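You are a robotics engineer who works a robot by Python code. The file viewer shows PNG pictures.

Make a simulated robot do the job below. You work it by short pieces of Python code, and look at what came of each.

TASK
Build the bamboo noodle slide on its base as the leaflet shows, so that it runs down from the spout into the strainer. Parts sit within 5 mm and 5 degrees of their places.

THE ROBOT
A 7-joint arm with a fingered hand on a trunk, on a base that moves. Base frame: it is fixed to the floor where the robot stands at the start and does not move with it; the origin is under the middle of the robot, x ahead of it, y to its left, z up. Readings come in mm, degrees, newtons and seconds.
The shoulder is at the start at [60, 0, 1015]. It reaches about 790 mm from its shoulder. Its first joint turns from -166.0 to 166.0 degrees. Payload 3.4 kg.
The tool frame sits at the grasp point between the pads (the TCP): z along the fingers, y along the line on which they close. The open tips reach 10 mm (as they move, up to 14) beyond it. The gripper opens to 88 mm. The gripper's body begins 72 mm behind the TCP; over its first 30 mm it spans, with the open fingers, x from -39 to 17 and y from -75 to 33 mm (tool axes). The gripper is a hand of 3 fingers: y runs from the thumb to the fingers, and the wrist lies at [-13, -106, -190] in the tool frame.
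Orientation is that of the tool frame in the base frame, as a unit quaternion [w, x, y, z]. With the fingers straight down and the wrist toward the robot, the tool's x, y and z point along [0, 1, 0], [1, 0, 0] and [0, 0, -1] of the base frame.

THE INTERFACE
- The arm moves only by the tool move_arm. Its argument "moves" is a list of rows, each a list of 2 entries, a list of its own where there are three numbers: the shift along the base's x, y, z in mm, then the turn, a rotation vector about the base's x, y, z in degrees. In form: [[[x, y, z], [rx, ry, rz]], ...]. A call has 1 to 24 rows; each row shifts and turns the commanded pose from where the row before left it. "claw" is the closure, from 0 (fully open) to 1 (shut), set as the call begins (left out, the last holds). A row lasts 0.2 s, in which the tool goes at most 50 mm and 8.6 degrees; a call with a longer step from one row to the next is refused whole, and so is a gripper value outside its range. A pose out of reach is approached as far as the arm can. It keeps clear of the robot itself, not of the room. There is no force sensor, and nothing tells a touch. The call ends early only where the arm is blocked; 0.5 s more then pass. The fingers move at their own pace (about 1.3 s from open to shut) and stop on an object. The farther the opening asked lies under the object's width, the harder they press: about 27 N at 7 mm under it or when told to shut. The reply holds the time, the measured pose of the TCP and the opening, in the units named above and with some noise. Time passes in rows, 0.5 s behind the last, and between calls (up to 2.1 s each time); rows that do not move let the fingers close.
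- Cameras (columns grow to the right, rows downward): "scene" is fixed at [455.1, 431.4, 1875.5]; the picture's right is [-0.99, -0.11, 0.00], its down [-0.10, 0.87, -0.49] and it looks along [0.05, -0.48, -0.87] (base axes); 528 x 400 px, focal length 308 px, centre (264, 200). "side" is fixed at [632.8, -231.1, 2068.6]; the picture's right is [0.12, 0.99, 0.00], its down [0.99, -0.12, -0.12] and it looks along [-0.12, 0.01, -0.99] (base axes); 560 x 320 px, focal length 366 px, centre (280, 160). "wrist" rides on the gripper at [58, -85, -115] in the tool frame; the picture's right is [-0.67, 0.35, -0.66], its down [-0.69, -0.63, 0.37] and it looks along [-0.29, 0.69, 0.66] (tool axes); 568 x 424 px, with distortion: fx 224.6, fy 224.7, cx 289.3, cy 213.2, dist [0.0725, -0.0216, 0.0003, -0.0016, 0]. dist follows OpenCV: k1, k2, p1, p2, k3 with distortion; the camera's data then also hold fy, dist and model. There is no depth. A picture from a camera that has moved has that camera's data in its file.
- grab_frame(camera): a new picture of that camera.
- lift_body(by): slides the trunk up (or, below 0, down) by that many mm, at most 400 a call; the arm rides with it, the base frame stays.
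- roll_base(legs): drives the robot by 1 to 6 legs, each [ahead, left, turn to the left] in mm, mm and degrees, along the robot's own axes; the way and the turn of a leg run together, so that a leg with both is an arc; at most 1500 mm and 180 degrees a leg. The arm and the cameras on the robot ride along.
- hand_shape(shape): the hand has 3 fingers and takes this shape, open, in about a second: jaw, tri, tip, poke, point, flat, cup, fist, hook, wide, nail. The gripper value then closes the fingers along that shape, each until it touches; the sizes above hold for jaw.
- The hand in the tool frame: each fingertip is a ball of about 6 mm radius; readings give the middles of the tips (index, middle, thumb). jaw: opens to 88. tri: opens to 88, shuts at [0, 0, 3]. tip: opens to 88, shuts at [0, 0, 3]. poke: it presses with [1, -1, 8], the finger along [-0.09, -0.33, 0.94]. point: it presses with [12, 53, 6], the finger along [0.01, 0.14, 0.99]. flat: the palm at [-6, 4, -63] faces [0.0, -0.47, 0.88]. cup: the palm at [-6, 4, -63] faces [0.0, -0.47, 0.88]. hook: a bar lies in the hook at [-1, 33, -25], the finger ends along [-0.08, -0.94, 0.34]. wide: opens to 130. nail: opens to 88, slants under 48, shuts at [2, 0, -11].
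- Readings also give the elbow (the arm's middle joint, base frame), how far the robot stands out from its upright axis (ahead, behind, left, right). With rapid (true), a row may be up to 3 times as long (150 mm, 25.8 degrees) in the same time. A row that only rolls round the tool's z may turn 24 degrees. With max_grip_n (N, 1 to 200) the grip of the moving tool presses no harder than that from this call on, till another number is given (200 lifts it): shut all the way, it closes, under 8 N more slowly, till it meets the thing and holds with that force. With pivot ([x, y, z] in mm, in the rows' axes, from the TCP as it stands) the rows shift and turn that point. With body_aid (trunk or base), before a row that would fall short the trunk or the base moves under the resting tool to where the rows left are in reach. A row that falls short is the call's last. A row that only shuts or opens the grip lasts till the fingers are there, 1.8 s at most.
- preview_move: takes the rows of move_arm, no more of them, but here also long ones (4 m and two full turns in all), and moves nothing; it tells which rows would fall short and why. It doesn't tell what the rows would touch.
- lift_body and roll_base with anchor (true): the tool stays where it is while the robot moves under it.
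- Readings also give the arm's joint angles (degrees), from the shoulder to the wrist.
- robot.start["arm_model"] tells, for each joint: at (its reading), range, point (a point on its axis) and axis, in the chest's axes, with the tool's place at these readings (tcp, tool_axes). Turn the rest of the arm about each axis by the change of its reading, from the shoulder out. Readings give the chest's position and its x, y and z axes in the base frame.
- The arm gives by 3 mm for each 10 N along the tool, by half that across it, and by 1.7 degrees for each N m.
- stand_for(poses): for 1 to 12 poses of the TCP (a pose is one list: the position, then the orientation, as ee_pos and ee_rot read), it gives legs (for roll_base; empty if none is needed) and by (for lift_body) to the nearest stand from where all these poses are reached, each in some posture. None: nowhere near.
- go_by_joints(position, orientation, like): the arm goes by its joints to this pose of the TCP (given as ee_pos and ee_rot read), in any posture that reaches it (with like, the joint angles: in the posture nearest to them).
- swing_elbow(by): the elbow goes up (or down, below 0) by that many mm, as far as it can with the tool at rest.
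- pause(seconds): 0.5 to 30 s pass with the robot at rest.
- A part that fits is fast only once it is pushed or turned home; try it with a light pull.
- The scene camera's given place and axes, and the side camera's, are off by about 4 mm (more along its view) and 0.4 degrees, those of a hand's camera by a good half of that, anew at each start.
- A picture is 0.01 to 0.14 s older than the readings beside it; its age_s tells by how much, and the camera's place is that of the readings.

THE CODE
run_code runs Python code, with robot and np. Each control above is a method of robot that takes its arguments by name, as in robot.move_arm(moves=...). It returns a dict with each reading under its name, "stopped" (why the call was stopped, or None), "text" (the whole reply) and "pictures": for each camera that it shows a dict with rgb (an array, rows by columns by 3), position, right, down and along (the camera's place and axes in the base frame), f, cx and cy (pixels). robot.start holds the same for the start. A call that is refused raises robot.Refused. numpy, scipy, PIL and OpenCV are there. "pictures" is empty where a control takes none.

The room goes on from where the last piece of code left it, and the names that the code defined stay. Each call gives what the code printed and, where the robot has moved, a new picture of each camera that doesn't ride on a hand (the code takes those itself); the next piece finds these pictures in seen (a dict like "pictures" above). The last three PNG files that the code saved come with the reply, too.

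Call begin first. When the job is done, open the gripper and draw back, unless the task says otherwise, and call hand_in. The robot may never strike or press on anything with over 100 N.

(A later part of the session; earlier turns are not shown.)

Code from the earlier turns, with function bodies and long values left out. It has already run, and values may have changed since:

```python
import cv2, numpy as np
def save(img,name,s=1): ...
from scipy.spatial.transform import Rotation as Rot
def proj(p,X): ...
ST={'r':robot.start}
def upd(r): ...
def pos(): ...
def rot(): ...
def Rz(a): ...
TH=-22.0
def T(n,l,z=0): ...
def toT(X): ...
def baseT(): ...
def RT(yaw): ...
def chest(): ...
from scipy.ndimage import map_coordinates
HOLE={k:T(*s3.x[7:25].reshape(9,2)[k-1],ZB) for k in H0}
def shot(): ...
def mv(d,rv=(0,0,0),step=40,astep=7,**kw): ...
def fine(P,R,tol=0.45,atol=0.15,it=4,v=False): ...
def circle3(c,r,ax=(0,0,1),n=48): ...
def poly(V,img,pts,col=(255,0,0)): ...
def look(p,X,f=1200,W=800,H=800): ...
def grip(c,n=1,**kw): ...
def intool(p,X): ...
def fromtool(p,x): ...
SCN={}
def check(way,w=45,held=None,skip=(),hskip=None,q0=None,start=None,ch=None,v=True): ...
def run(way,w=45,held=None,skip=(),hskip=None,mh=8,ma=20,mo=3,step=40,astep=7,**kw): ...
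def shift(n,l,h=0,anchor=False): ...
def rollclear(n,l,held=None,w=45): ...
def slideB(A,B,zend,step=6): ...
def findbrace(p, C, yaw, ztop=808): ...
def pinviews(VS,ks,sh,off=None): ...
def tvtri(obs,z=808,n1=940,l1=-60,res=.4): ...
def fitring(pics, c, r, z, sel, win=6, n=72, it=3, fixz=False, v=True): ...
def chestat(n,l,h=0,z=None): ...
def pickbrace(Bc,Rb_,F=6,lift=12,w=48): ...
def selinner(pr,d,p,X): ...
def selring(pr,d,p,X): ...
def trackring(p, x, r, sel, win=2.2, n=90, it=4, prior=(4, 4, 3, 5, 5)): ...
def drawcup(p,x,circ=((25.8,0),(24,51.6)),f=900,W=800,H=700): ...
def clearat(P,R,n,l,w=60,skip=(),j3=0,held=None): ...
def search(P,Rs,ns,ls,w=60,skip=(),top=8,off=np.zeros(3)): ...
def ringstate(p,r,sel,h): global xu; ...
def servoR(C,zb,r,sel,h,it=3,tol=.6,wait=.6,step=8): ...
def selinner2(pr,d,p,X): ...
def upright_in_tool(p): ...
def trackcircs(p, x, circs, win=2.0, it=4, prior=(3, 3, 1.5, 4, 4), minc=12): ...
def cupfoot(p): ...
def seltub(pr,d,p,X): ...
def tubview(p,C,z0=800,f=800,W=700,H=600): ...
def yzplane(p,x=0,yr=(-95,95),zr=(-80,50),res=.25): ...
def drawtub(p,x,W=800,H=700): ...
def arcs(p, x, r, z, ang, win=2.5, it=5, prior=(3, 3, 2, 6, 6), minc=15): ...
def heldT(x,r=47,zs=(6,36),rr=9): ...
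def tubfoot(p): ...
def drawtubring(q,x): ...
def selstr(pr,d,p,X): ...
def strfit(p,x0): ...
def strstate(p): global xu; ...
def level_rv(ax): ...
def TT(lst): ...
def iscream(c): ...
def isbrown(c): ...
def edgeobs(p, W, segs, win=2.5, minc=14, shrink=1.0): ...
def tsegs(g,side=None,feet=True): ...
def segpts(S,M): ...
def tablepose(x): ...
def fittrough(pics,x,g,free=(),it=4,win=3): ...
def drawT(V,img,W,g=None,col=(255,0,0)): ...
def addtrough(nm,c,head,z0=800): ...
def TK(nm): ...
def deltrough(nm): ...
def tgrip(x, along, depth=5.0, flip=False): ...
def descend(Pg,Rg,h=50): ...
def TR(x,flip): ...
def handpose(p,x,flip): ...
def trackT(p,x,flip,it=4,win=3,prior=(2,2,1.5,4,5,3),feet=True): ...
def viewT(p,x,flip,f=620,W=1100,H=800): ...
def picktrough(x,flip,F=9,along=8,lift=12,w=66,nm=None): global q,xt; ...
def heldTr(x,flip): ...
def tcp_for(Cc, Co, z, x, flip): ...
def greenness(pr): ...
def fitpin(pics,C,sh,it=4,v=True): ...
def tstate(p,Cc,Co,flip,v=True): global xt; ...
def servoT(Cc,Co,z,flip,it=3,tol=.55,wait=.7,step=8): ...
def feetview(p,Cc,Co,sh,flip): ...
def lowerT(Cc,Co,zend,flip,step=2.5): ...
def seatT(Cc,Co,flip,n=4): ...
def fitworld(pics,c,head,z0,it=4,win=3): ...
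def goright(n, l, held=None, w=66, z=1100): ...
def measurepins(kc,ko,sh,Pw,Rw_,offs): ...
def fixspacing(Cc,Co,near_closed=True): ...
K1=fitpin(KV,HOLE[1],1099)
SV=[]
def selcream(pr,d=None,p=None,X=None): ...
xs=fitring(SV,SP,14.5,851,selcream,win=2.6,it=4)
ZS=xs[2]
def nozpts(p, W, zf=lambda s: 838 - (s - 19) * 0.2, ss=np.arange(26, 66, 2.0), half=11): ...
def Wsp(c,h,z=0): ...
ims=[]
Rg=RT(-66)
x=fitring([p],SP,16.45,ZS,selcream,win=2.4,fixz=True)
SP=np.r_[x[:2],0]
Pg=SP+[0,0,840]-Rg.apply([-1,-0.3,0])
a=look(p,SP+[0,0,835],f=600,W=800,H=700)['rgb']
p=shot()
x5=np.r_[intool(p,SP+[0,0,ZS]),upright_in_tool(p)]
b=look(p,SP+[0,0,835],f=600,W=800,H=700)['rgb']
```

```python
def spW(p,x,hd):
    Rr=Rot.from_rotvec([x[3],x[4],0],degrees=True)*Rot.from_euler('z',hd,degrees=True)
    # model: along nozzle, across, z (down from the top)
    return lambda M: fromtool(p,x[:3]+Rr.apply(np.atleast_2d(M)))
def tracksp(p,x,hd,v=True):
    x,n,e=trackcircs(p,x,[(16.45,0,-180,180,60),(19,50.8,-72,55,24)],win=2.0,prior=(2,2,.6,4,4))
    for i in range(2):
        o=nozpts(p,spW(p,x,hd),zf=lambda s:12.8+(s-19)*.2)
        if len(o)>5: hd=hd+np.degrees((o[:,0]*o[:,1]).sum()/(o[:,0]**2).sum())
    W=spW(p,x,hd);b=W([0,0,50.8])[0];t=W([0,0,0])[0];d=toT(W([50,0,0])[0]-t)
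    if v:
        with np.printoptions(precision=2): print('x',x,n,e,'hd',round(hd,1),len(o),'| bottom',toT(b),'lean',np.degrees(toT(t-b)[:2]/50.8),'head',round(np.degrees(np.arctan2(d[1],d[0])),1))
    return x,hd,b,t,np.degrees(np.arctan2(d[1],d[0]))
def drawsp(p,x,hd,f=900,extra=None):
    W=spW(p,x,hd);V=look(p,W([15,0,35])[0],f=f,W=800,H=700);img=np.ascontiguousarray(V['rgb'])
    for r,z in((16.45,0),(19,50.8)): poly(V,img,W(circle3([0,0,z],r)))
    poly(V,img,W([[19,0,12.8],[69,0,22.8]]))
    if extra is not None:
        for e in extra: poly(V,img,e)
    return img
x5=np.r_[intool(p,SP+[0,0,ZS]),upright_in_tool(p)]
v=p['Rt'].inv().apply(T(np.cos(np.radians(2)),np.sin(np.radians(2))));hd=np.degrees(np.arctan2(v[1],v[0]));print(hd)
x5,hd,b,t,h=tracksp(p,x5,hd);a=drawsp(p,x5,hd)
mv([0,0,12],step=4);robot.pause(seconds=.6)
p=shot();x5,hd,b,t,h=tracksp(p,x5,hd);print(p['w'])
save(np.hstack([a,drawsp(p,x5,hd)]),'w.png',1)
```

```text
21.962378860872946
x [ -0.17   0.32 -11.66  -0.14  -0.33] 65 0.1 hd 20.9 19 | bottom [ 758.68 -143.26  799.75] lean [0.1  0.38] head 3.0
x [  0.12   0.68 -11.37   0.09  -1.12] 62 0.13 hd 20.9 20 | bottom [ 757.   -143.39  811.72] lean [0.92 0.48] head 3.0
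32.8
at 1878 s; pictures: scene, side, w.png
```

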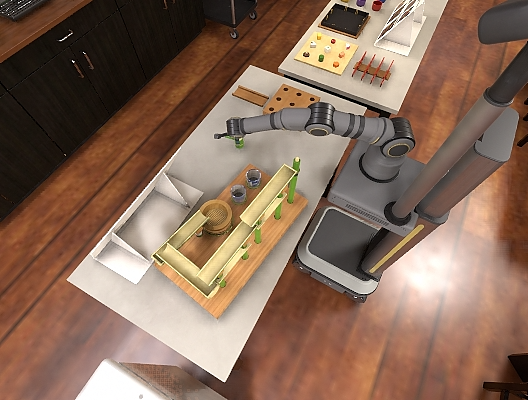

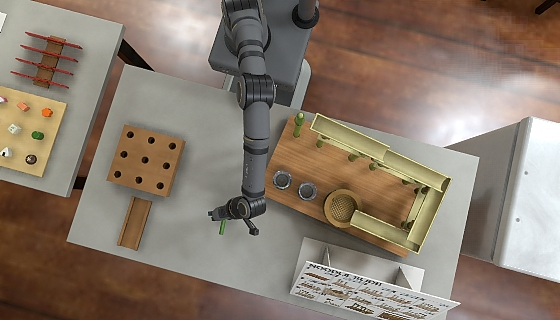

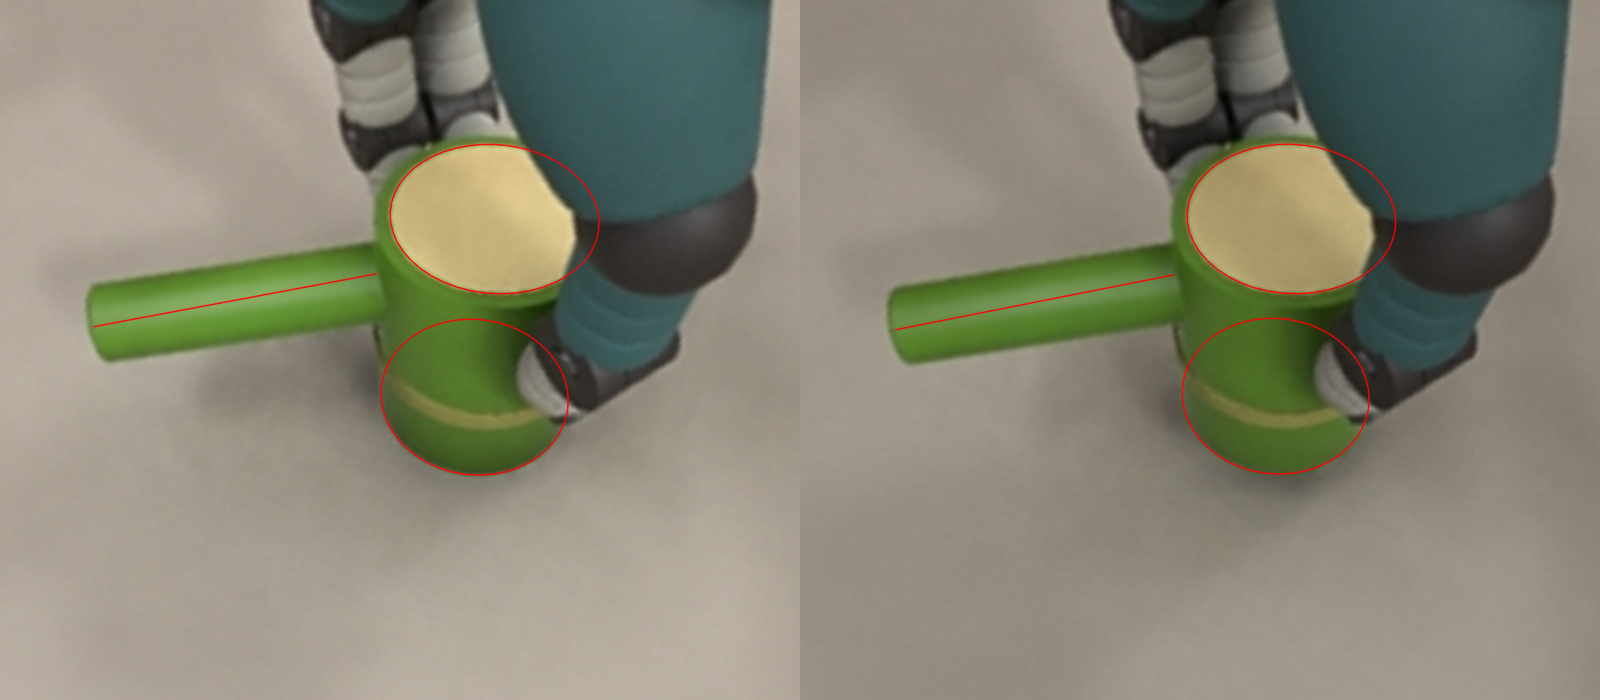

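```python
grip(1,n=3,max_grip_n=9)
p=shot();x5,hd,b,t,h=tracksp(p,x5,hd);print(p['w'])
robot.pause(seconds=3)
p=shot();x5,hd,b,t,h=tracksp(p,x5,hd);print(p['w'],p['tips'])
for k in('spout','nozzle'): SCN.pop(k,None)
Rr=Rot.from_euler('z',hd,degrees=True)
HS=np.array([[0,0,0,19.5],[0,0,20,19.5],[0,0,28,19.5]]+[list(Rr.apply([s,0,1.4+(s-19)*.2]))+[7] for s in (28,40,52,64)])
print(toT(K1),list(SCN))
```

```text
x [ -0.09   0.45 -11.72  -0.09  -0.69] 64 0.14 hd 19.6 20 | bottom [ 757.51 -143.04  812.08] lean [0.44 0.47] head 4.4
32.7
x [  0.55   0.56 -11.53   0.35  -1.98] 64 0.11 hd 21.1 19 | bottom [ 756.94 -143.    811.91] lean [1.8  0.59] head 2.9
32.7 [[  4.3  21.6   2.9]
 [ -8.7  21.1   4. ]
 [  0.  -23.3   2.6]]
[436.2  15.6   0. ] ['table', 'board', 'rack', 'freezer', 'table2', 'leaflet', 'gus215', 'gus455', 'black', 'blueA', 'blueB', 'redA', 'redB', 'whA', 'yelA', 'yelB', 'whB', 'brace23', 'brace45', 'brace67', 'cup1', 'cup2', 'str0', 'str1', 'str2', 'str3', 'str4', 'str5', 'str6', 'str7', 'str8', 'str9', 'str10', 'str11', 'trW', 'trWf1', 'trWf2', 'trY', 'trYf1', 'trYf2', 'trR', 'trRf1', 'trRf2', 'channel', 'trBl', 'trBlf1', 'trBlf2']
at 1882 s; pictures: scene, side
```

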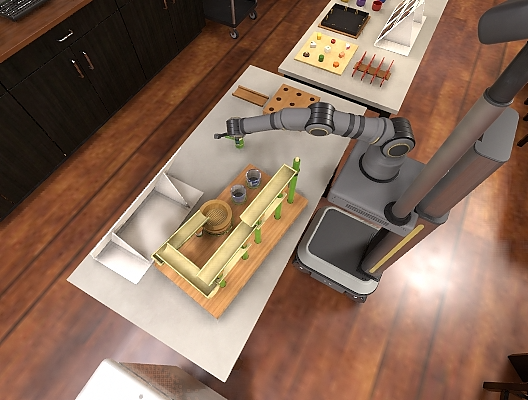

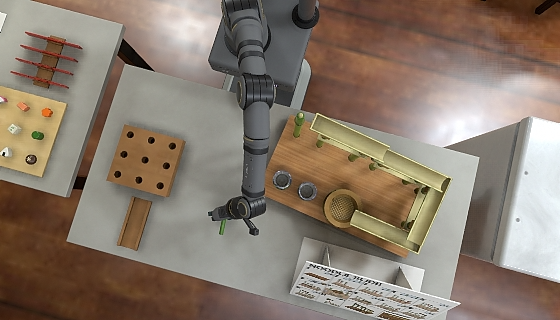

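```python
for i in range(4):
    robot.pause(seconds=1);p=shot();x5,hd,b,t,h=tracksp(p,x5,hd)
print(chest(),baseT())
Rp=RT(12.25)
search(K1+[0,0,1140],[('y12',Rp)],[-160,-120,-80,-40],[-200,-100,0,100],w=35,skip=('black',))
search(K1+[0,0,1220],[('y12',Rp)],[-160,-120,-80,-40],[-200,-100,0,100],w=35,skip=('black',))
save(drawsp(p,x5,hd,f=1300),'w.png',1)
```

```text
x [  0.53   0.61 -11.49   0.35  -1.95] 63 0.15 hd 21.2 20 | bottom [ 756.95 -143.04  811.85] lean [1.77 0.58] head 2.8
x [  0.51   0.64 -11.46   0.31  -1.94] 64 0.15 hd 21.2 20 | bottom [ 756.97 -143.1   811.84] lean [1.74 0.61] head 2.8
x [  0.51   0.64 -11.44   0.31  -1.91] 64 0.13 hd 21.2 20 | bottom [ 757.  -143.1  811.8] lean [1.72 0.59] head 2.8
x [  0.09   0.97 -11.48   0.74  -1.87] 62 0.12 hd 20.0 20 | bottom [ 756.62 -143.2   811.86] lean [1.86 0.19] head 4.0
(array([  42.1, -245.7, 1106.8]), array([[ 0.9,  0.4,  0. ],
       [-0.4,  0.9,  0. ],
       [-0. , -0. ,  1. ]])) [ 129.5 -211.6   -1.8]
(83.25, 'y12', -160, -200, (33.3, 'trBl'), (184.5, 'black'), [-23, 30, 0, 64, -8, 50, 14])
(83.25, 'y12', -160, -100, (33.3, 'trBl'), (184.5, 'black'), [-11, 22, 0, 75, 1, 46, -2])
(83.25, 'y12', -160, 0, (33.3, 'trBl'), (184.5, 'black'), [3, 20, 0, 78, 12, 47, -20])
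(83.25, 'y12', -160, 100, (33.3, 'trBl'), (184.5, 'black'), [15, 24, 0, 72, 21, 52, -36])
(83.25, 'y12', -120, -200, (33.3, 'trBl'), (184.5, 'black'), [-25, 20, 0, 78, -10, 46, 17])
(83.25, 'y12', -120, -100, (33.3, 'trBl'), (184.5, 'black'), [-12, 13, 0, 88, 1, 42, -1])
(83.25, 'y12', -120, 0, (33.3, 'trBl'), (184.5, 'black'), [3, 11, 0, 90, 13, 44, -22])
(83.25, 'y12', -120, 100, (33.3, 'trBl'), (184.5, 'black'), [17, 15, 0, 85, 23, 49, -39])
(258.7, 'y12', -160, -200, (108.3, 'trBl'), (258.7, 'black'), [-23, 35, 0, 41, -7, 68, 11])
(258.7, 'y12', -160, -100, (108.3, 'trBl'), (258.7, 'black'), [-11, 25, 0, 57, 1, 62, -2])
(258.7, 'y12', -160, 0, (108.3, 'trBl'), (258.7, 'black'), [3, 22, 0, 60, 10, 62, -17])
(258.7, 'y12', -160, 100, (108.3, 'trBl'), (258.7, 'black'), [15, 27, 0, 53, 18, 67, -30])
(258.7, 'y12', -120, -200, (108.3, 'trBl'), (258.7, 'black'), [-25, 22, 0, 60, -9, 61, 14])
(258.7, 'y12', -120, -100, (108.3, 'trBl'), (258.7, 'black'), [-12, 14, 0, 72, 0, 57, -1])
(258.7, 'y12', -120, 0, (108.3, 'trBl'), (258.7, 'black'), [3, 12, 0, 74, 11, 58, -18])
(258.7, 'y12', -120, 100, (108.3, 'trBl'), (258.7, 'black'), [17, 16, 0, 69, 19, 63, -33])
at 1886 s; pictures: scene, side, w.png
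```

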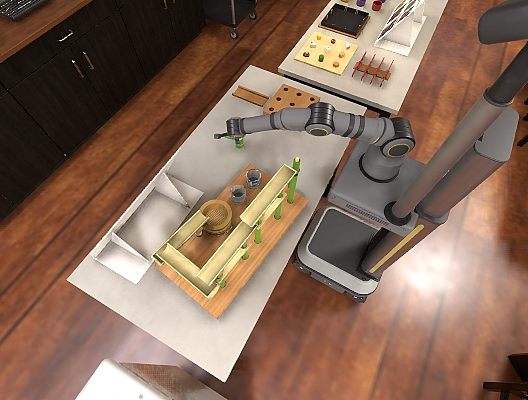

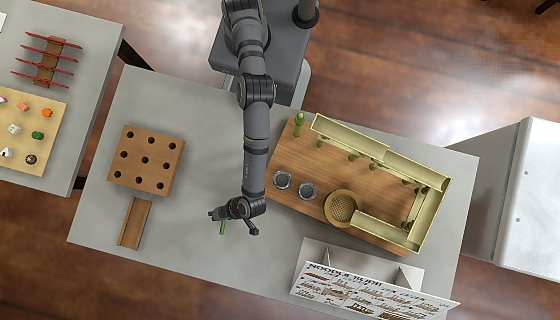

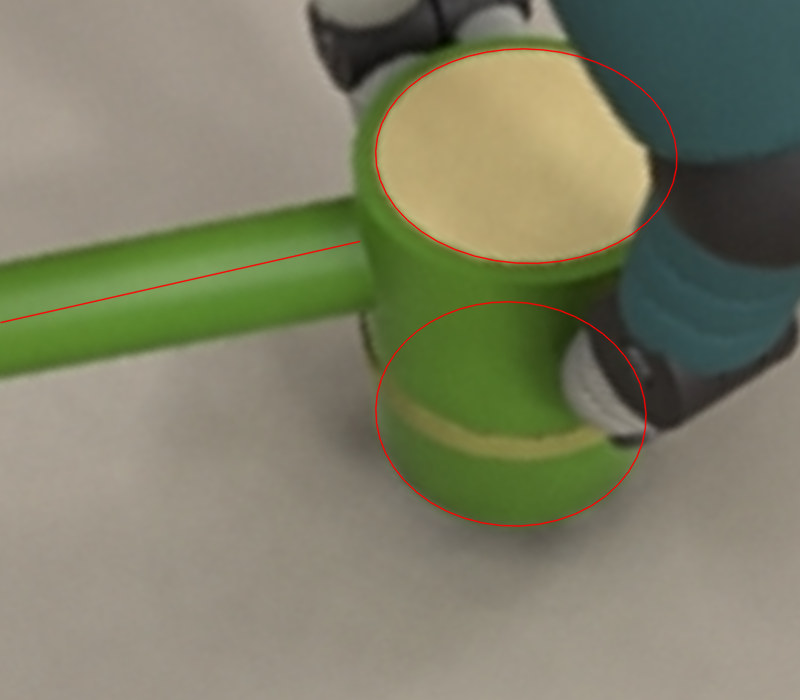

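```python
ok=run([(pos()+[0,0,130],rot())],w=35,held=HS,step=25)
print(ok,rollclear(-120,-150,HS,35))
if ok and rollclear(-120,-150,HS,35)[0]>25:
    shift(-120,-150)
    p=shot();x5,hd,b,t,h=tracksp(p,x5,hd);print(p['w'])
    check([(T(480,-130,1190),RT(-30)),(T(440,-110,1190),RT(12))],w=35,held=HS)
```

```text
[ 757.4 -142.8  980.5] ik 0.3 hand (55.8, 'table', 4) arm (62.8, 'black', 5) held (19.3, 'table', 2) [-29.  55. -19.  55. -23.  68.  91.]
True (-7.0, 'black', 27)
at 1888 s; pictures: scene, side
```

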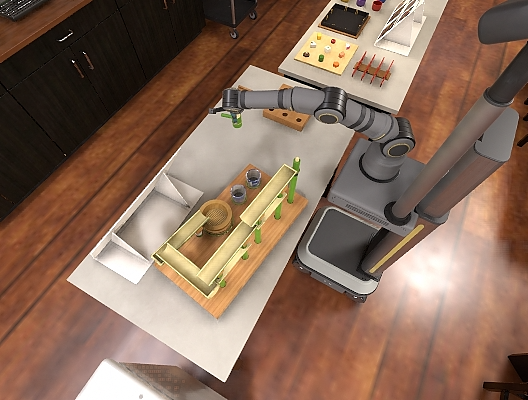

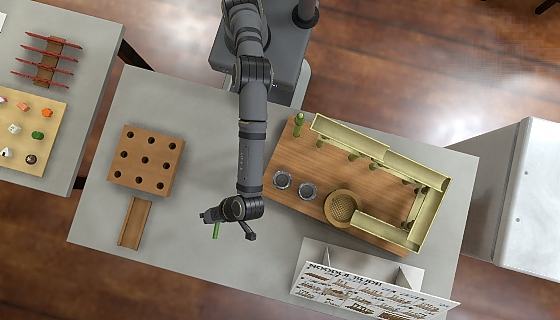

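```python
ok=run([(T(720,-170,1060),RT(-35)),(T(685,-190,1190),RT(12))],w=35,held=HS,step=25,astep=5)
print(ok,ST['r']['joint angles'])
c=rollclear(-120,-110,HS,35);print(c)
if ok and c[0]>25:
    shift(-120,-110)
    p=shot();x5,hd,b,t,h=tracksp(p,x5,hd);print(p['w'])
    save(np.hstack([drawsp(p,x5,hd),look(p,K1+[0,0,1100],f=500,W=800,H=700)['rgb']]),'w.png',1)
```

```text
[ 720. -170. 1060.] ik 0.0 hand (158.5, 'leaflet', 30) arm (119.8, 'black', 5) held (145.3, 'table', 2) [-26.  26. -16.  86. -27.  46.  62.]
[ 685. -190. 1190.] ik 0.0 hand (221.6, 'black', 29) arm (199.1, 'black', 10) held (223.1, 'board', 2) [ -1.  10.  -1.  82.  11.  52. -17.]
True [-0.6, 11.0, -1.0, 80.7, 10.6, 52.7, -17.6]
(68.0, 'black', 53)
baseT [-120.  -113.2   -1.7] hand [ 436.7  -94.  1191.5] [-0.5, 10.9, -1.0, 80.9, 11.1, 52.5, -17.8]
x [ -0.5    0.73 -11.24   0.31   0.04] 63 0.11 hd 19.6 20 | bottom [ 437.67  -94.35 1150.99] lean [ 0.36 -0.26] head 82.3
31.7
at 1895 s; pictures: scene, side, w.png
```

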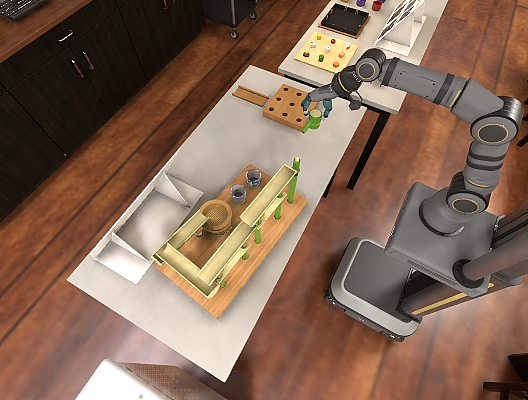

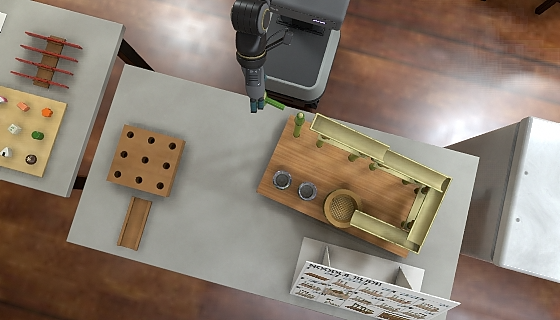

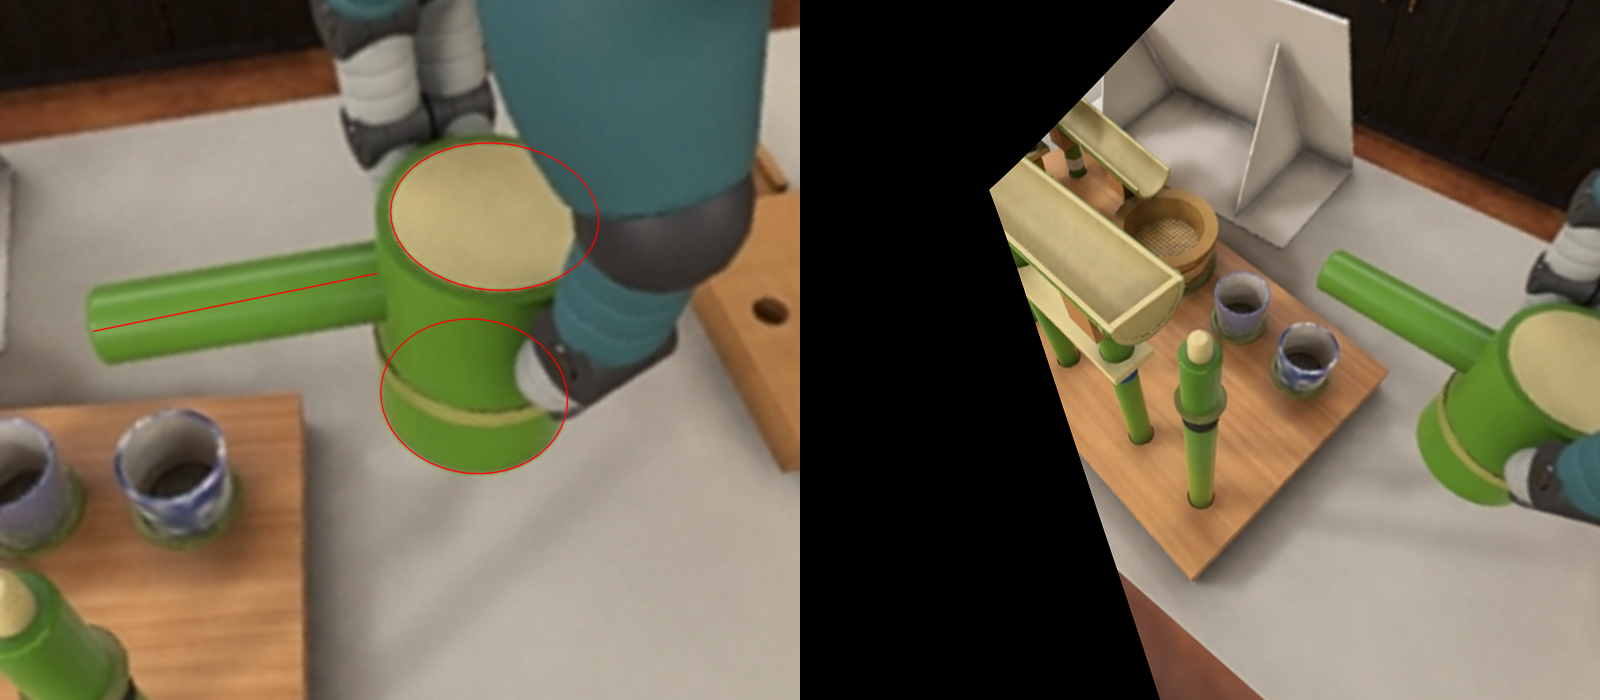

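```python
Rp=RT(11.5);PV=[p]
for P in [T(450,-50,1180),T(480,-10,1180),T(470,40,1185),T(436,16,1180)]:
    if not run([(P,Rp)],w=35,held=HS,step=20): break
    robot.pause(seconds=.5);upd(robot.move_arm(moves=[[[0,0,0],[0,0,0]]]));p=shot();PV.append(p)
for sh in(1097.5,1098.5,1099.5): K=fitpin(PV,K1,sh)
for q in PV: fitpin([q],K1,1098.5)
ims=[]
for q in PV[1:]:
    V=look(q,K1+[0,0,1105],f=1300,W=450,H=500);img=np.ascontiguousarray(V['rgb'])
    poly(V,img,circle3(K1+[0,0,1098.5],6));poly(V,img,circle3(K1+[0,0,1098.5],11));ims.append(img)
save(np.hstack(ims),'w.png',1)
x5,hd,b,t,h=tracksp(p,x5,hd);print(p['w'])
```

```text
[ 450.  -50. 1180.] ik 0.4 hand (78.7, 'black', 0) arm (231.9, 'black', 12) held (50.4, 'black', 6) [-6. 14.  0. 79.  5. 50. -9.]
[ 480.  -10. 1180.] ik 0.5 hand (62.2, 'black', 14) arm (213.3, 'black', 12) held (38.3, 'black', 2) [-11.  22.   1.  67.   1.  53.  -2.]
[ 470.   40. 1185.] ik 0.4 hand (58.3, 'black', 14) arm (213.2, 'black', 12) held (32.2, 'black', 2) [-18.  23.   0.  66.  -3.  55.   6.]
[ 436.   16. 1180.] ik 0.0 hand (55.5, 'black', 14) arm (216.8, 'black', 12) held (15.5, 'black', 2) [-16.  13.   0.  80.  -2.  50.   3.]
pin off [0.39, -0.2] 146 0.23
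pin off [0.1, -0.18] 147 0.25
pin off [-0.14, -0.17] 149 0.29
pin off [-0.28, 0.03] 30 0.13
pin off [-0.03, -0.37] 31 0.17
pin off [0.4, -0.07] 31 0.08
pin off [0.47, -0.71] 31 0.14
pin off [0.01, -0.42] 29 0.07
x [ -0.56   0.55 -11.24   0.03   0.64] 62 0.12 hd 19.4 20 | bottom [ 436.36   14.75 1139.09] lean [ 0.1  -0.46] head 82.0
31.4
at 1902 s; pictures: scene, side, w.png
```

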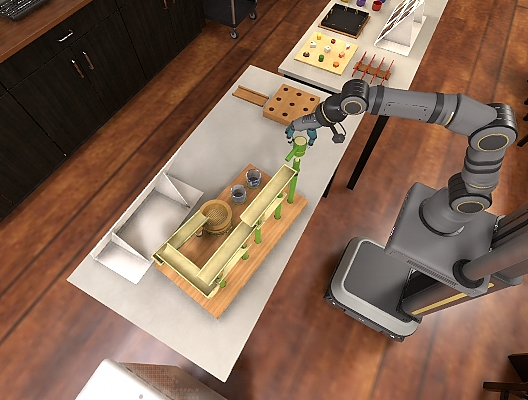

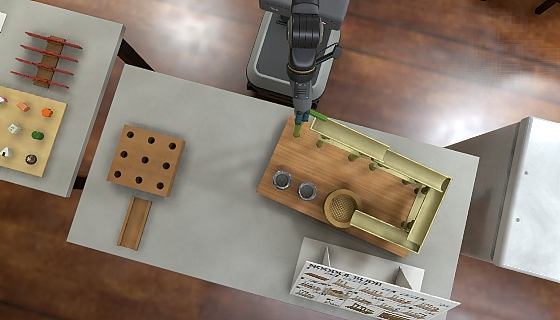

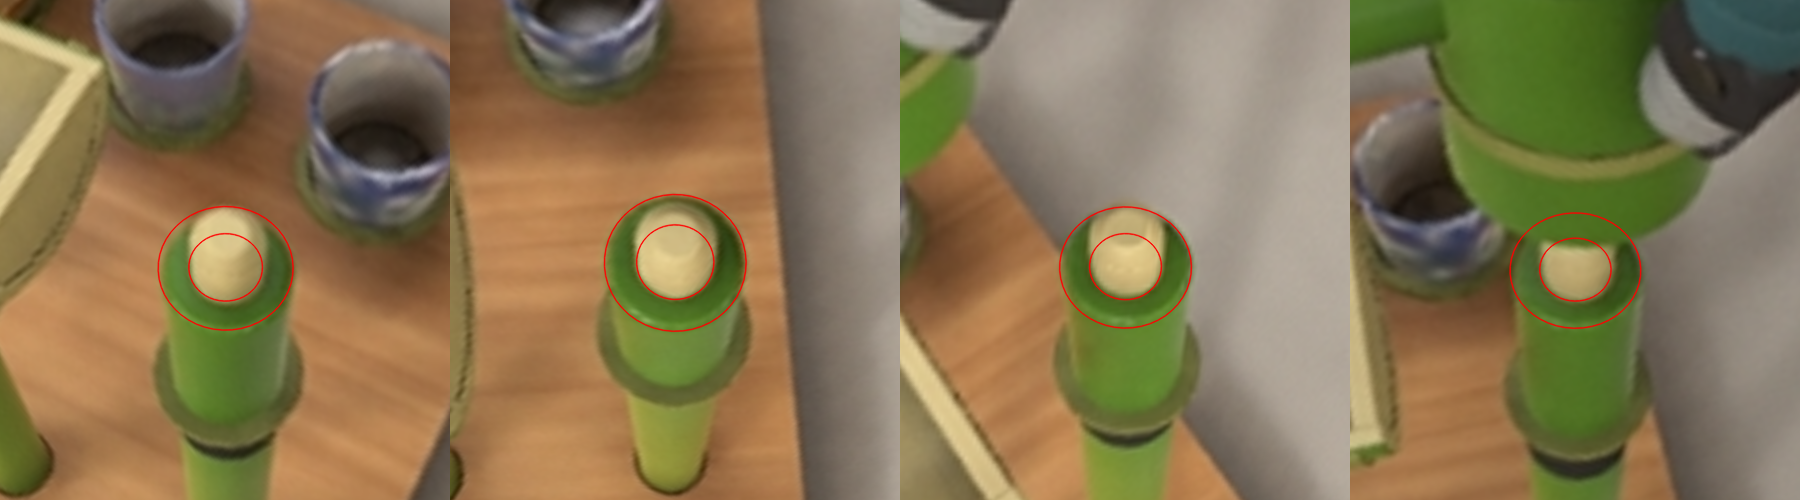

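```python
KP=K1+T(0.1,-0.3)
def obs():
    global p,x5,hd,b,t,h
    p=shot();x5,hd,b,t,h=tracksp(p,x5,hd);return p
def servo(z,it=3,rotfix=True):
    for i in range(it):
        d=np.r_[KP[:2],z]-b
        up=(t-b)/np.linalg.norm(t-b);rv=np.degrees(np.cross(up,[0,0,1.]))*.7+[0,0,(81.25-h)*.8]
        if not rotfix or np.linalg.norm(rv)<.6: rv=np.zeros(3)
        if np.linalg.norm(d)<.4 and not rv.any(): break
        d=d-(Rot.from_rotvec(rv,degrees=True).apply(b-p['P'])-(b-p['P']))
        r=mv(d*(1 if i==0 else .8),rv,step=8)
        obs()
        if r['stopped']: print(r['stopped']);break
print(toT(KP))
servo(1119);print(p['w'])
a=drawsp(p,x5,hd)
z0=x5[2]
for z in(1114,1110,1106,1102):
    mv(np.r_[(KP-b)[:2]*(.7 if z>1108 else 0),z-b[2]],step=3);obs()
    if x5[2]<z0-1.0 or np.hypot(*x5[3:])>4: print('contact');break
print(toT(p['P']),p['w'])
save(np.hstack([a,drawsp(p,x5,hd)]),'w.png',1)
```

```text
[436.3  15.3   0. ]
x [ -0.55   0.44 -11.32   0.01   0.68] 58 0.11 hd 19.6 20 | bottom [ 437.56   15.84 1119.  ] lean [-0.13 -0.16] head 81.2
x [ -0.51   0.35 -11.44  -0.02   0.69] 61 0.13 hd 19.6 20 | bottom [ 437.64   15.95 1119.15] lean [-0.2  -0.18] head 81.2
x [  0.29   0.63 -11.38  -0.07  -2.03] 62 0.11 hd 19.7 20 | bottom [ 436.68   13.68 1119.71] lean [-0.82  2.52] head 81.1
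31.8
x [  0.34   0.64 -11.38  -0.08  -2.1 ] 58 0.14 hd 19.6 20 | bottom [ 436.76   15.19 1114.08] lean [-0.82  2.54] head 81.2
x [  0.34   0.62 -11.39  -0.09  -2.02] 56 0.14 hd 19.6 20 | bottom [ 436.25   15.69 1110.05] lean [-0.77  2.51] head 81.2
x [  0.45   0.52 -11.48  -0.14  -1.98] 56 0.12 hd 19.5 20 | bottom [ 436.79   15.87 1105.92] lean [-0.81  2.46] head 81.3
x [  0.34   0.68 -11.32  -0.14  -2.34] 56 0.08 hd 19.7 20 | bottom [ 436.47   15.13 1101.71] lean [-0.85  2.83] head 81.1
[ 435.2   17.1 1141.1] 31.8
at 1907 s; pictures: scene, side, w.png
```

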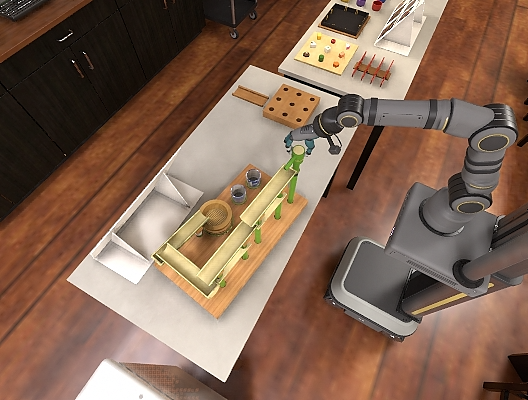

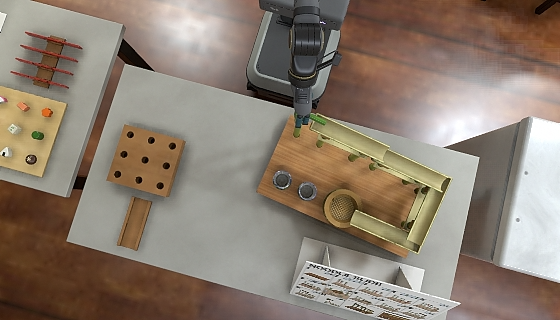

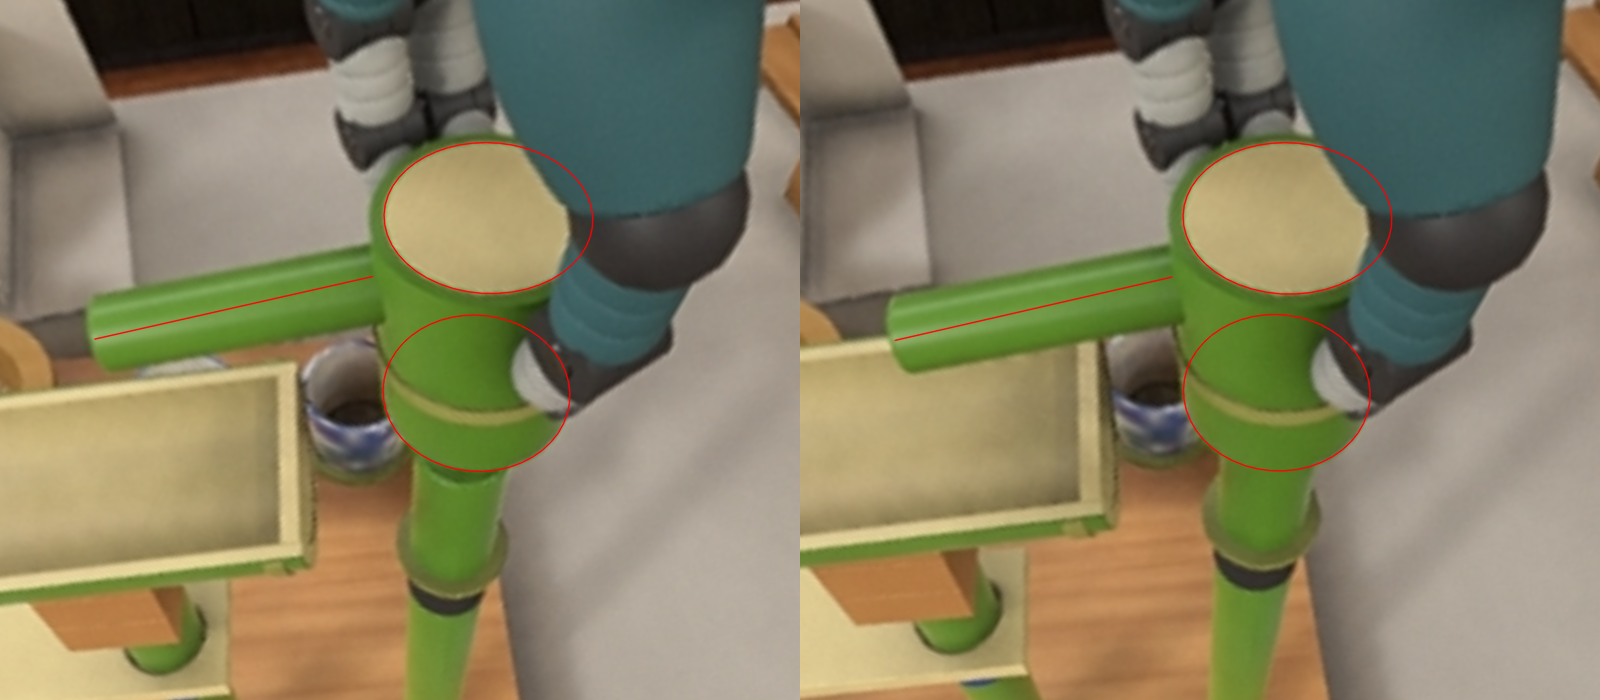

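```python
servo(1101,it=2)
z0=x5[2]
for i in range(5):
    mv([0,0,-1.3]);bz=b[2];obs();print('  tcp',toT(p['P']),p['w'])
    if x5[2]<z0-0.7: print('contact');break
save(drawsp(p,x5,hd),'w.png',1)
```

```text
x [  0.14   0.08 -11.69  -0.52  -1.2 ] 52 0.14 hd 19.3 20 | bottom [ 436.27   17.42 1101.5 ] lean [-0.55 -0.32] head 81.5
x [  0.12   0.12 -11.67  -0.6   -1.08] 55 0.15 hd 19.2 20 | bottom [ 436.12   16.14 1100.55] lean [-0.59 -0.46] head 81.6
x [  0.73   0.7  -11.61   0.45  -2.09] 57 0.1 hd 20.2 14 | bottom [ 436.2    14.42 1099.74] lean [0.22 0.74] head 80.6
  tcp [ 435.8   14.5 1138.9] 31.8
x [  0.41   0.84 -11.52   0.77  -1.97] 57 0.13 hd 20.1 20 | bottom [ 435.83   14.11 1098.13] lean [0.59 0.65] head 80.8
  tcp [ 435.6   14.4 1137.4] 32.4
x [  0.28   0.8  -11.74   0.53  -1.57] 56 0.11 hd 20.1 19 | bottom [ 436.65   14.88 1097.42] lean [0.3  0.25] head 80.8
  tcp [ 436.2   15.  1136.5] 32.4
x [  0.31   0.75 -12.04   0.34  -1.54] 57 0.17 hd 20.2 20 | bottom [ 437.13   14.57 1097.45] lean [0.03 0.14] head 80.6
  tcp [ 436.5   14.5 1136.2] 32.5
x [  0.29   0.78 -12.54   0.17  -1.37] 52 0.12 hd 20.0 20 | bottom [ 436.31   14.1  1097.27] lean [-0.18 -0.08] head 80.8
  tcp [ 435.5   13.9 1135.5] 32.6
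contact
at 1912 s; pictures: scene, side, w.png
```

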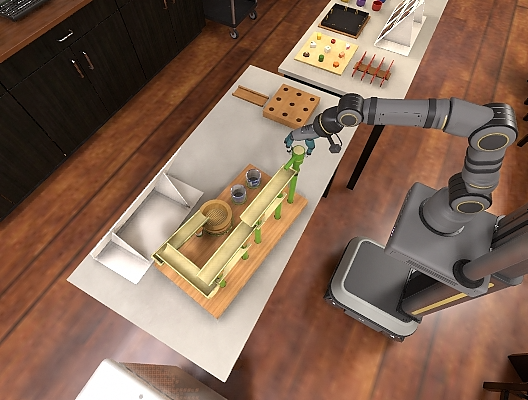

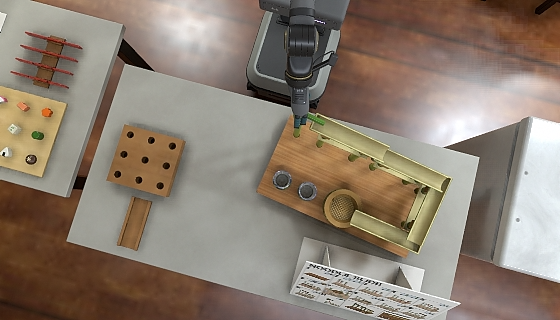

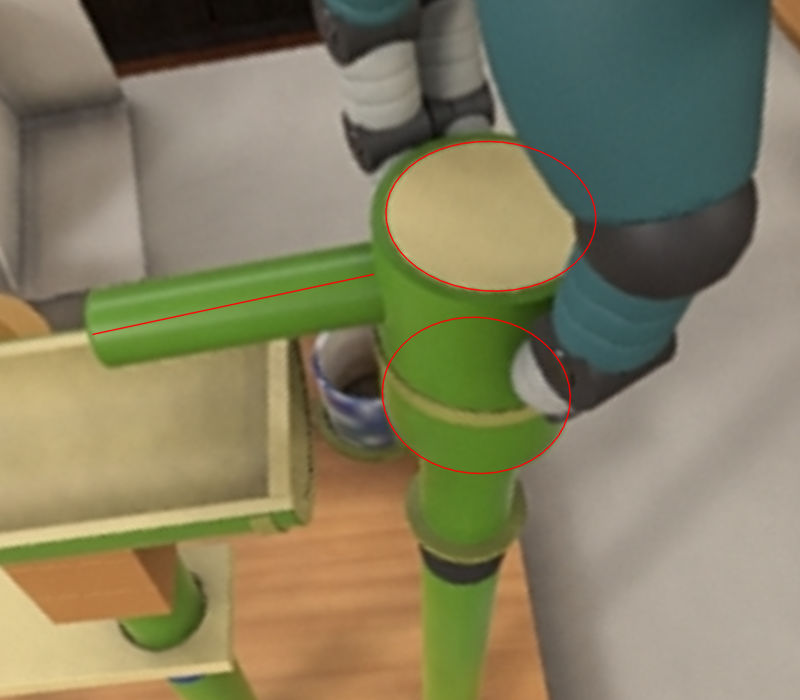

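```python
mv(T(-0.3,1.2,0.5));obs()
grip(1,n=3,max_grip_n=3);obs()
grip(0.55,n=2);print(ST['r']['grip_width']);obs()
grip(0.36,n=2);print(ST['r']['grip_width']);obs();a=drawsp(p,x5,hd)
tW=t.copy();hW=h
mv([0,0,50],step=12)
p=shot();FV=[p]
xr=fitring([p],tW,16.45,1148.2,selcream,win=2.4,fixz=True)
save(np.hstack([a,look(p,tW+T(0,20,-30),f=900,W=800,H=700)['rgb']]),'w.png',1)
```

```text
x [ -0.06   0.44 -12.65  -0.04  -1.73] 57 0.1 hd 19.0 20 | bottom [ 435.76   14.69 1097.18] lean [-0.35  0.23] head 81.7
x [ -0.2    0.46 -13.6   -0.13  -1.77] 54 0.15 hd 18.8 20 | bottom [ 435.75   15.39 1097.  ] lean [-0.41  0.28] head 82.0
38.8
x [ -0.61   1.06 -15.46  -0.2   -1.58] 51 0.12 hd 18.7 20 | bottom [ 436.41   14.25 1097.38] lean [-0.27  0.13] head 82.0
56.2
x [ -0.54   0.89 -15.67  -0.36  -1.55] 51 0.1 hd 18.5 20 | bottom [ 436.37   14.33 1097.62] lean [-0.43  0.07] head 82.2
ring [ 436.2   15.1 1148.2] r 16.55 72 med err 0.04
at 1917 s; pictures: scene, side, w.png
```

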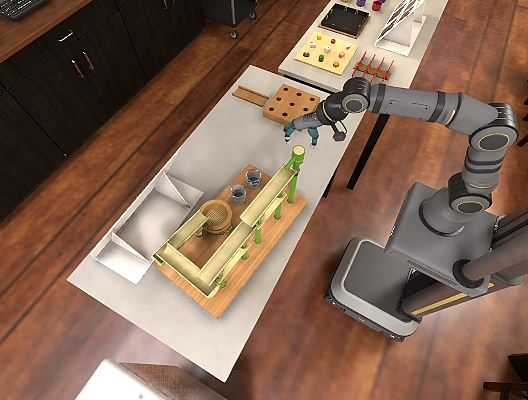

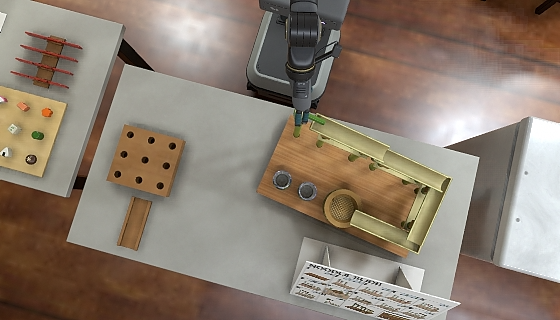

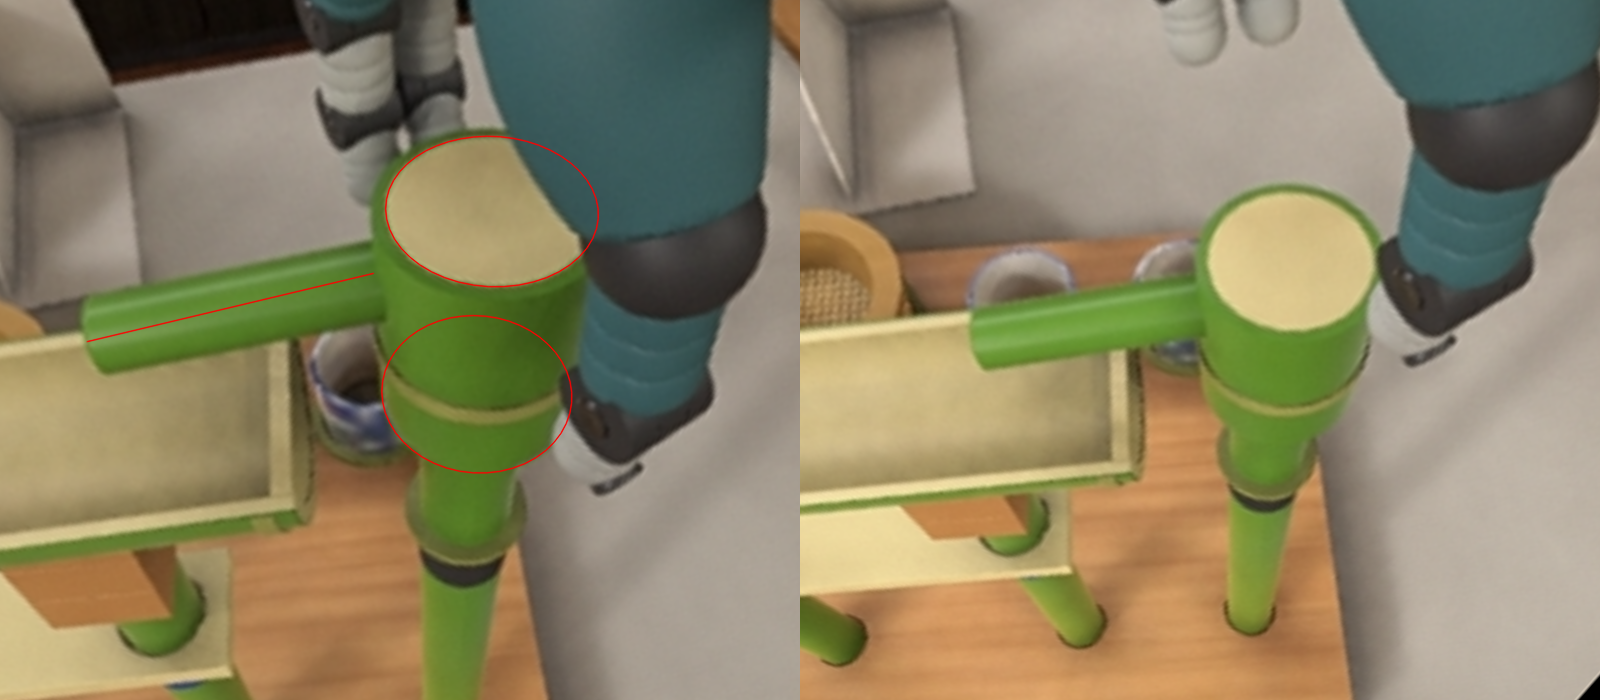

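```python
SCN['spout']=('cap',np.r_[xr[:2],1110],np.r_[xr[:2],1140],22)
SCN['nozzle']=('cap',np.r_[xr[:2],1135],np.r_[xr[:2],1126]+T(69*np.cos(np.radians(81.25)),69*np.sin(np.radians(81.25))),8)
for P,R in [(T(530,20,1215),RT(11.5)),(T(520,-60,1215),RT(11.5)),(T(500,90,1215),RT(11.5))]:
    if not run([(pos()*[1,1,0]+[0,0,1215],rot()),(P,R)],w=58): break
    robot.pause(seconds=.5);upd(robot.move_arm(moves=[[[0,0,0],[0,0,0]]]));FV.append(shot())
xr=fitring(FV,xr,16.45,1148.2,selcream,win=2.4)
print('rel. hole',toT(xr[:3]-HOLE[1]))
for q in FV:
    o=nozpts(q,lambda M: np.r_[xr[:2],xr[2]-850.8]+Rot.from_euler('z',81.25+TH,degrees=True).apply(M))
    print(toT(q['position']),len(o),np.degrees((o[:,0]*o[:,1]).sum()/(o[:,0]**2).sum()).round(2) if len(o)>3 else None)
ims=[]
for q in FV:
    V=look(q,np.r_[xr[:2],1120]+T(6,40),f=800,W=800,H=600);img=np.ascontiguousarray(V['rgb'])
    poly(V,img,HOLE[1]*[1,1,0]+Rot.from_euler('z',81.25+TH,degrees=True).apply([[0,0,1139],[69,0,1125.4]]));poly(V,img,circle3(HOLE[1]*[1,1,0]+[0,0,xr[2]],16.45));ims.append(img)
save(np.vstack([np.hstack(ims[:2]),np.hstack(ims[2:])]),'w.png',1)
```

```text
[ 433.6   15.6 1215. ] ik 0.5 hand (35.6, 'spout', 4) arm (198.0, 'spout', 12) held  [-15.  13.   1.  74.  -1.  56.   4.]
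[ 530.   20. 1215.] ik 2.8 hand (43.2, 'spout', 14) arm (173.2, 'spout', 10) held  [-13.  51.   0.  14.  -1.  77.   0.]
UNREACHABLE - not run: would fall short: row 3 (row 3: the arm is stretched; short by 6.0 mm and 0.0 degrees; no clear posture reaches the last pose from here; it does with the base 100.0 mm ahead and 0.0 to the left; it does with the tool turned by [-3.0, -15.0, 0.0] degrees about the base axes; with body_aid the robot looks for a place from which the rows are in reach)
ring [ 414.3   23.4 1182. ] r 12.79 71 med err 0.04
rel. hole [-21.    6.6 346. ]
[ 339.5   51.5 1297.8] 14 -1.26
Traceback (most recent call last):
  File "code224", line 15, in <module>
    save(np.vstack([np.hstack(ims[:2]),np.hstack(ims[2:])]),'w.png',1)
                                       ~~~~~~~~~^^^^^^^^^
ValueError: need at least one array to concatenate
at 1917 s; pictures: scene, side
```

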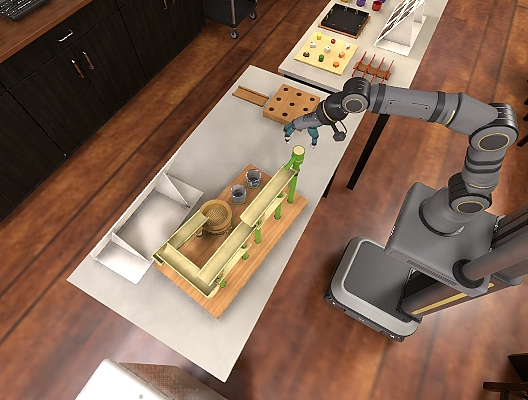

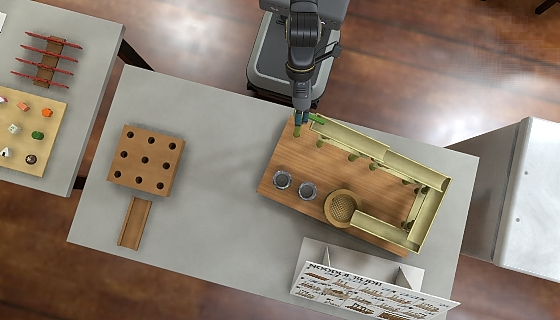

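```python
xr=np.r_[T(436.2,15.1,1148.2),16.5]
run([(pos()*[1,1,0]+[0,0,1220],rot())],w=58)
c=rollclear(-20,-110,None,58);print(c)
if c[0]>25:
    shift(-20,-110)
    for P,R in [(T(530,-25,1215),RT(11.5)),(T(520,-80,1215),RT(11.5)),(T(510,70,1215),RT(11.5))]:
        if not run([(P,R)],w=58): break
        robot.pause(seconds=.5);upd(robot.move_arm(moves=[[[0,0,0],[0,0,0]]]));FV.append(shot())
if len(FV)==4:
    xr=fitring(FV,xr,16.45,1148.2,selcream,win=2.4)
    print('rel. hole',toT(xr[:3]-HOLE[1]))
    for q in FV:
        o=nozpts(q,lambda M: np.r_[xr[:2],xr[2]-850.8]+Rot.from_euler('z',81.25+TH,degrees=True).apply(M))
        print(toT(q['position']),len(o),np.degrees((o[:,0]*o[:,1]).sum()/(o[:,0]**2).sum()).round(2) if len(o)>3 else None)
    ims=[]
    for q in FV:
        V=look(q,np.r_[xr[:2],1120]+T(6,40),f=800,W=800,H=600);img=np.ascontiguousarray(V['rgb'])
        poly(V,img,HOLE[1]*[1,1,0]+Rot.from_euler('z',81.25+TH,degrees=True).apply([[0,0,1139],[69,0,1125.4]]));poly(V,img,circle3(HOLE[1]*[1,1,0]+[0,0,xr[2]],16.45));ims.append(img)
    save(np.vstack([np.hstack(ims[:2]),np.hstack(ims[2:])]),'w.png',1)
```

```text
[ 433.6   15.6 1220. ] ik 0.0 hand (37.8, 'spout', 4) arm (200.2, 'spout', 12) held  [-15.  13.   1.  72.  -1.  57.   4.]
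(47.6, 'spout', 14)
baseT [ -17.7 -111.    -1.5] hand [ 533.2   19.3 1219.7] [-14.7, 13.5, 0.7, 72.3, -0.8, 57.1, 3.5]
[ 530.  -25. 1215.] ik 0.5 hand (70.0, 'spout', 14) arm (198.1, 'spout', 12) held  [-10.  11.  -1.  77.   3.  56.  -4.]
[ 520.  -80. 1215.] ik 0.4 hand (84.8, 'spout', 14) arm (208.2, 'spout', 12) held  [ -4.   7.  -3.  81.   9.  56. -14.]
[ 510.   70. 1215.] ik 0.3 hand (53.9, 'spout', 14) arm (192.0, 'spout', 12) held  [-20.  12.   4.  75.  -9.  57.  13.]
ring [ 435.5   15.4 1149.1] r 16.39 202 med err 0.17
rel. hole [  0.2  -1.4 313.1]
[ 339.5   51.5 1297.8] 20 0.59
[ 434.4   11.5 1330. ] 0 None
[ 420.6  -41.5 1326.9] 0 None
[ 416.7  108.2 1327. ] 15 1.43
at 1926 s; pictures: scene, side, w.png
```

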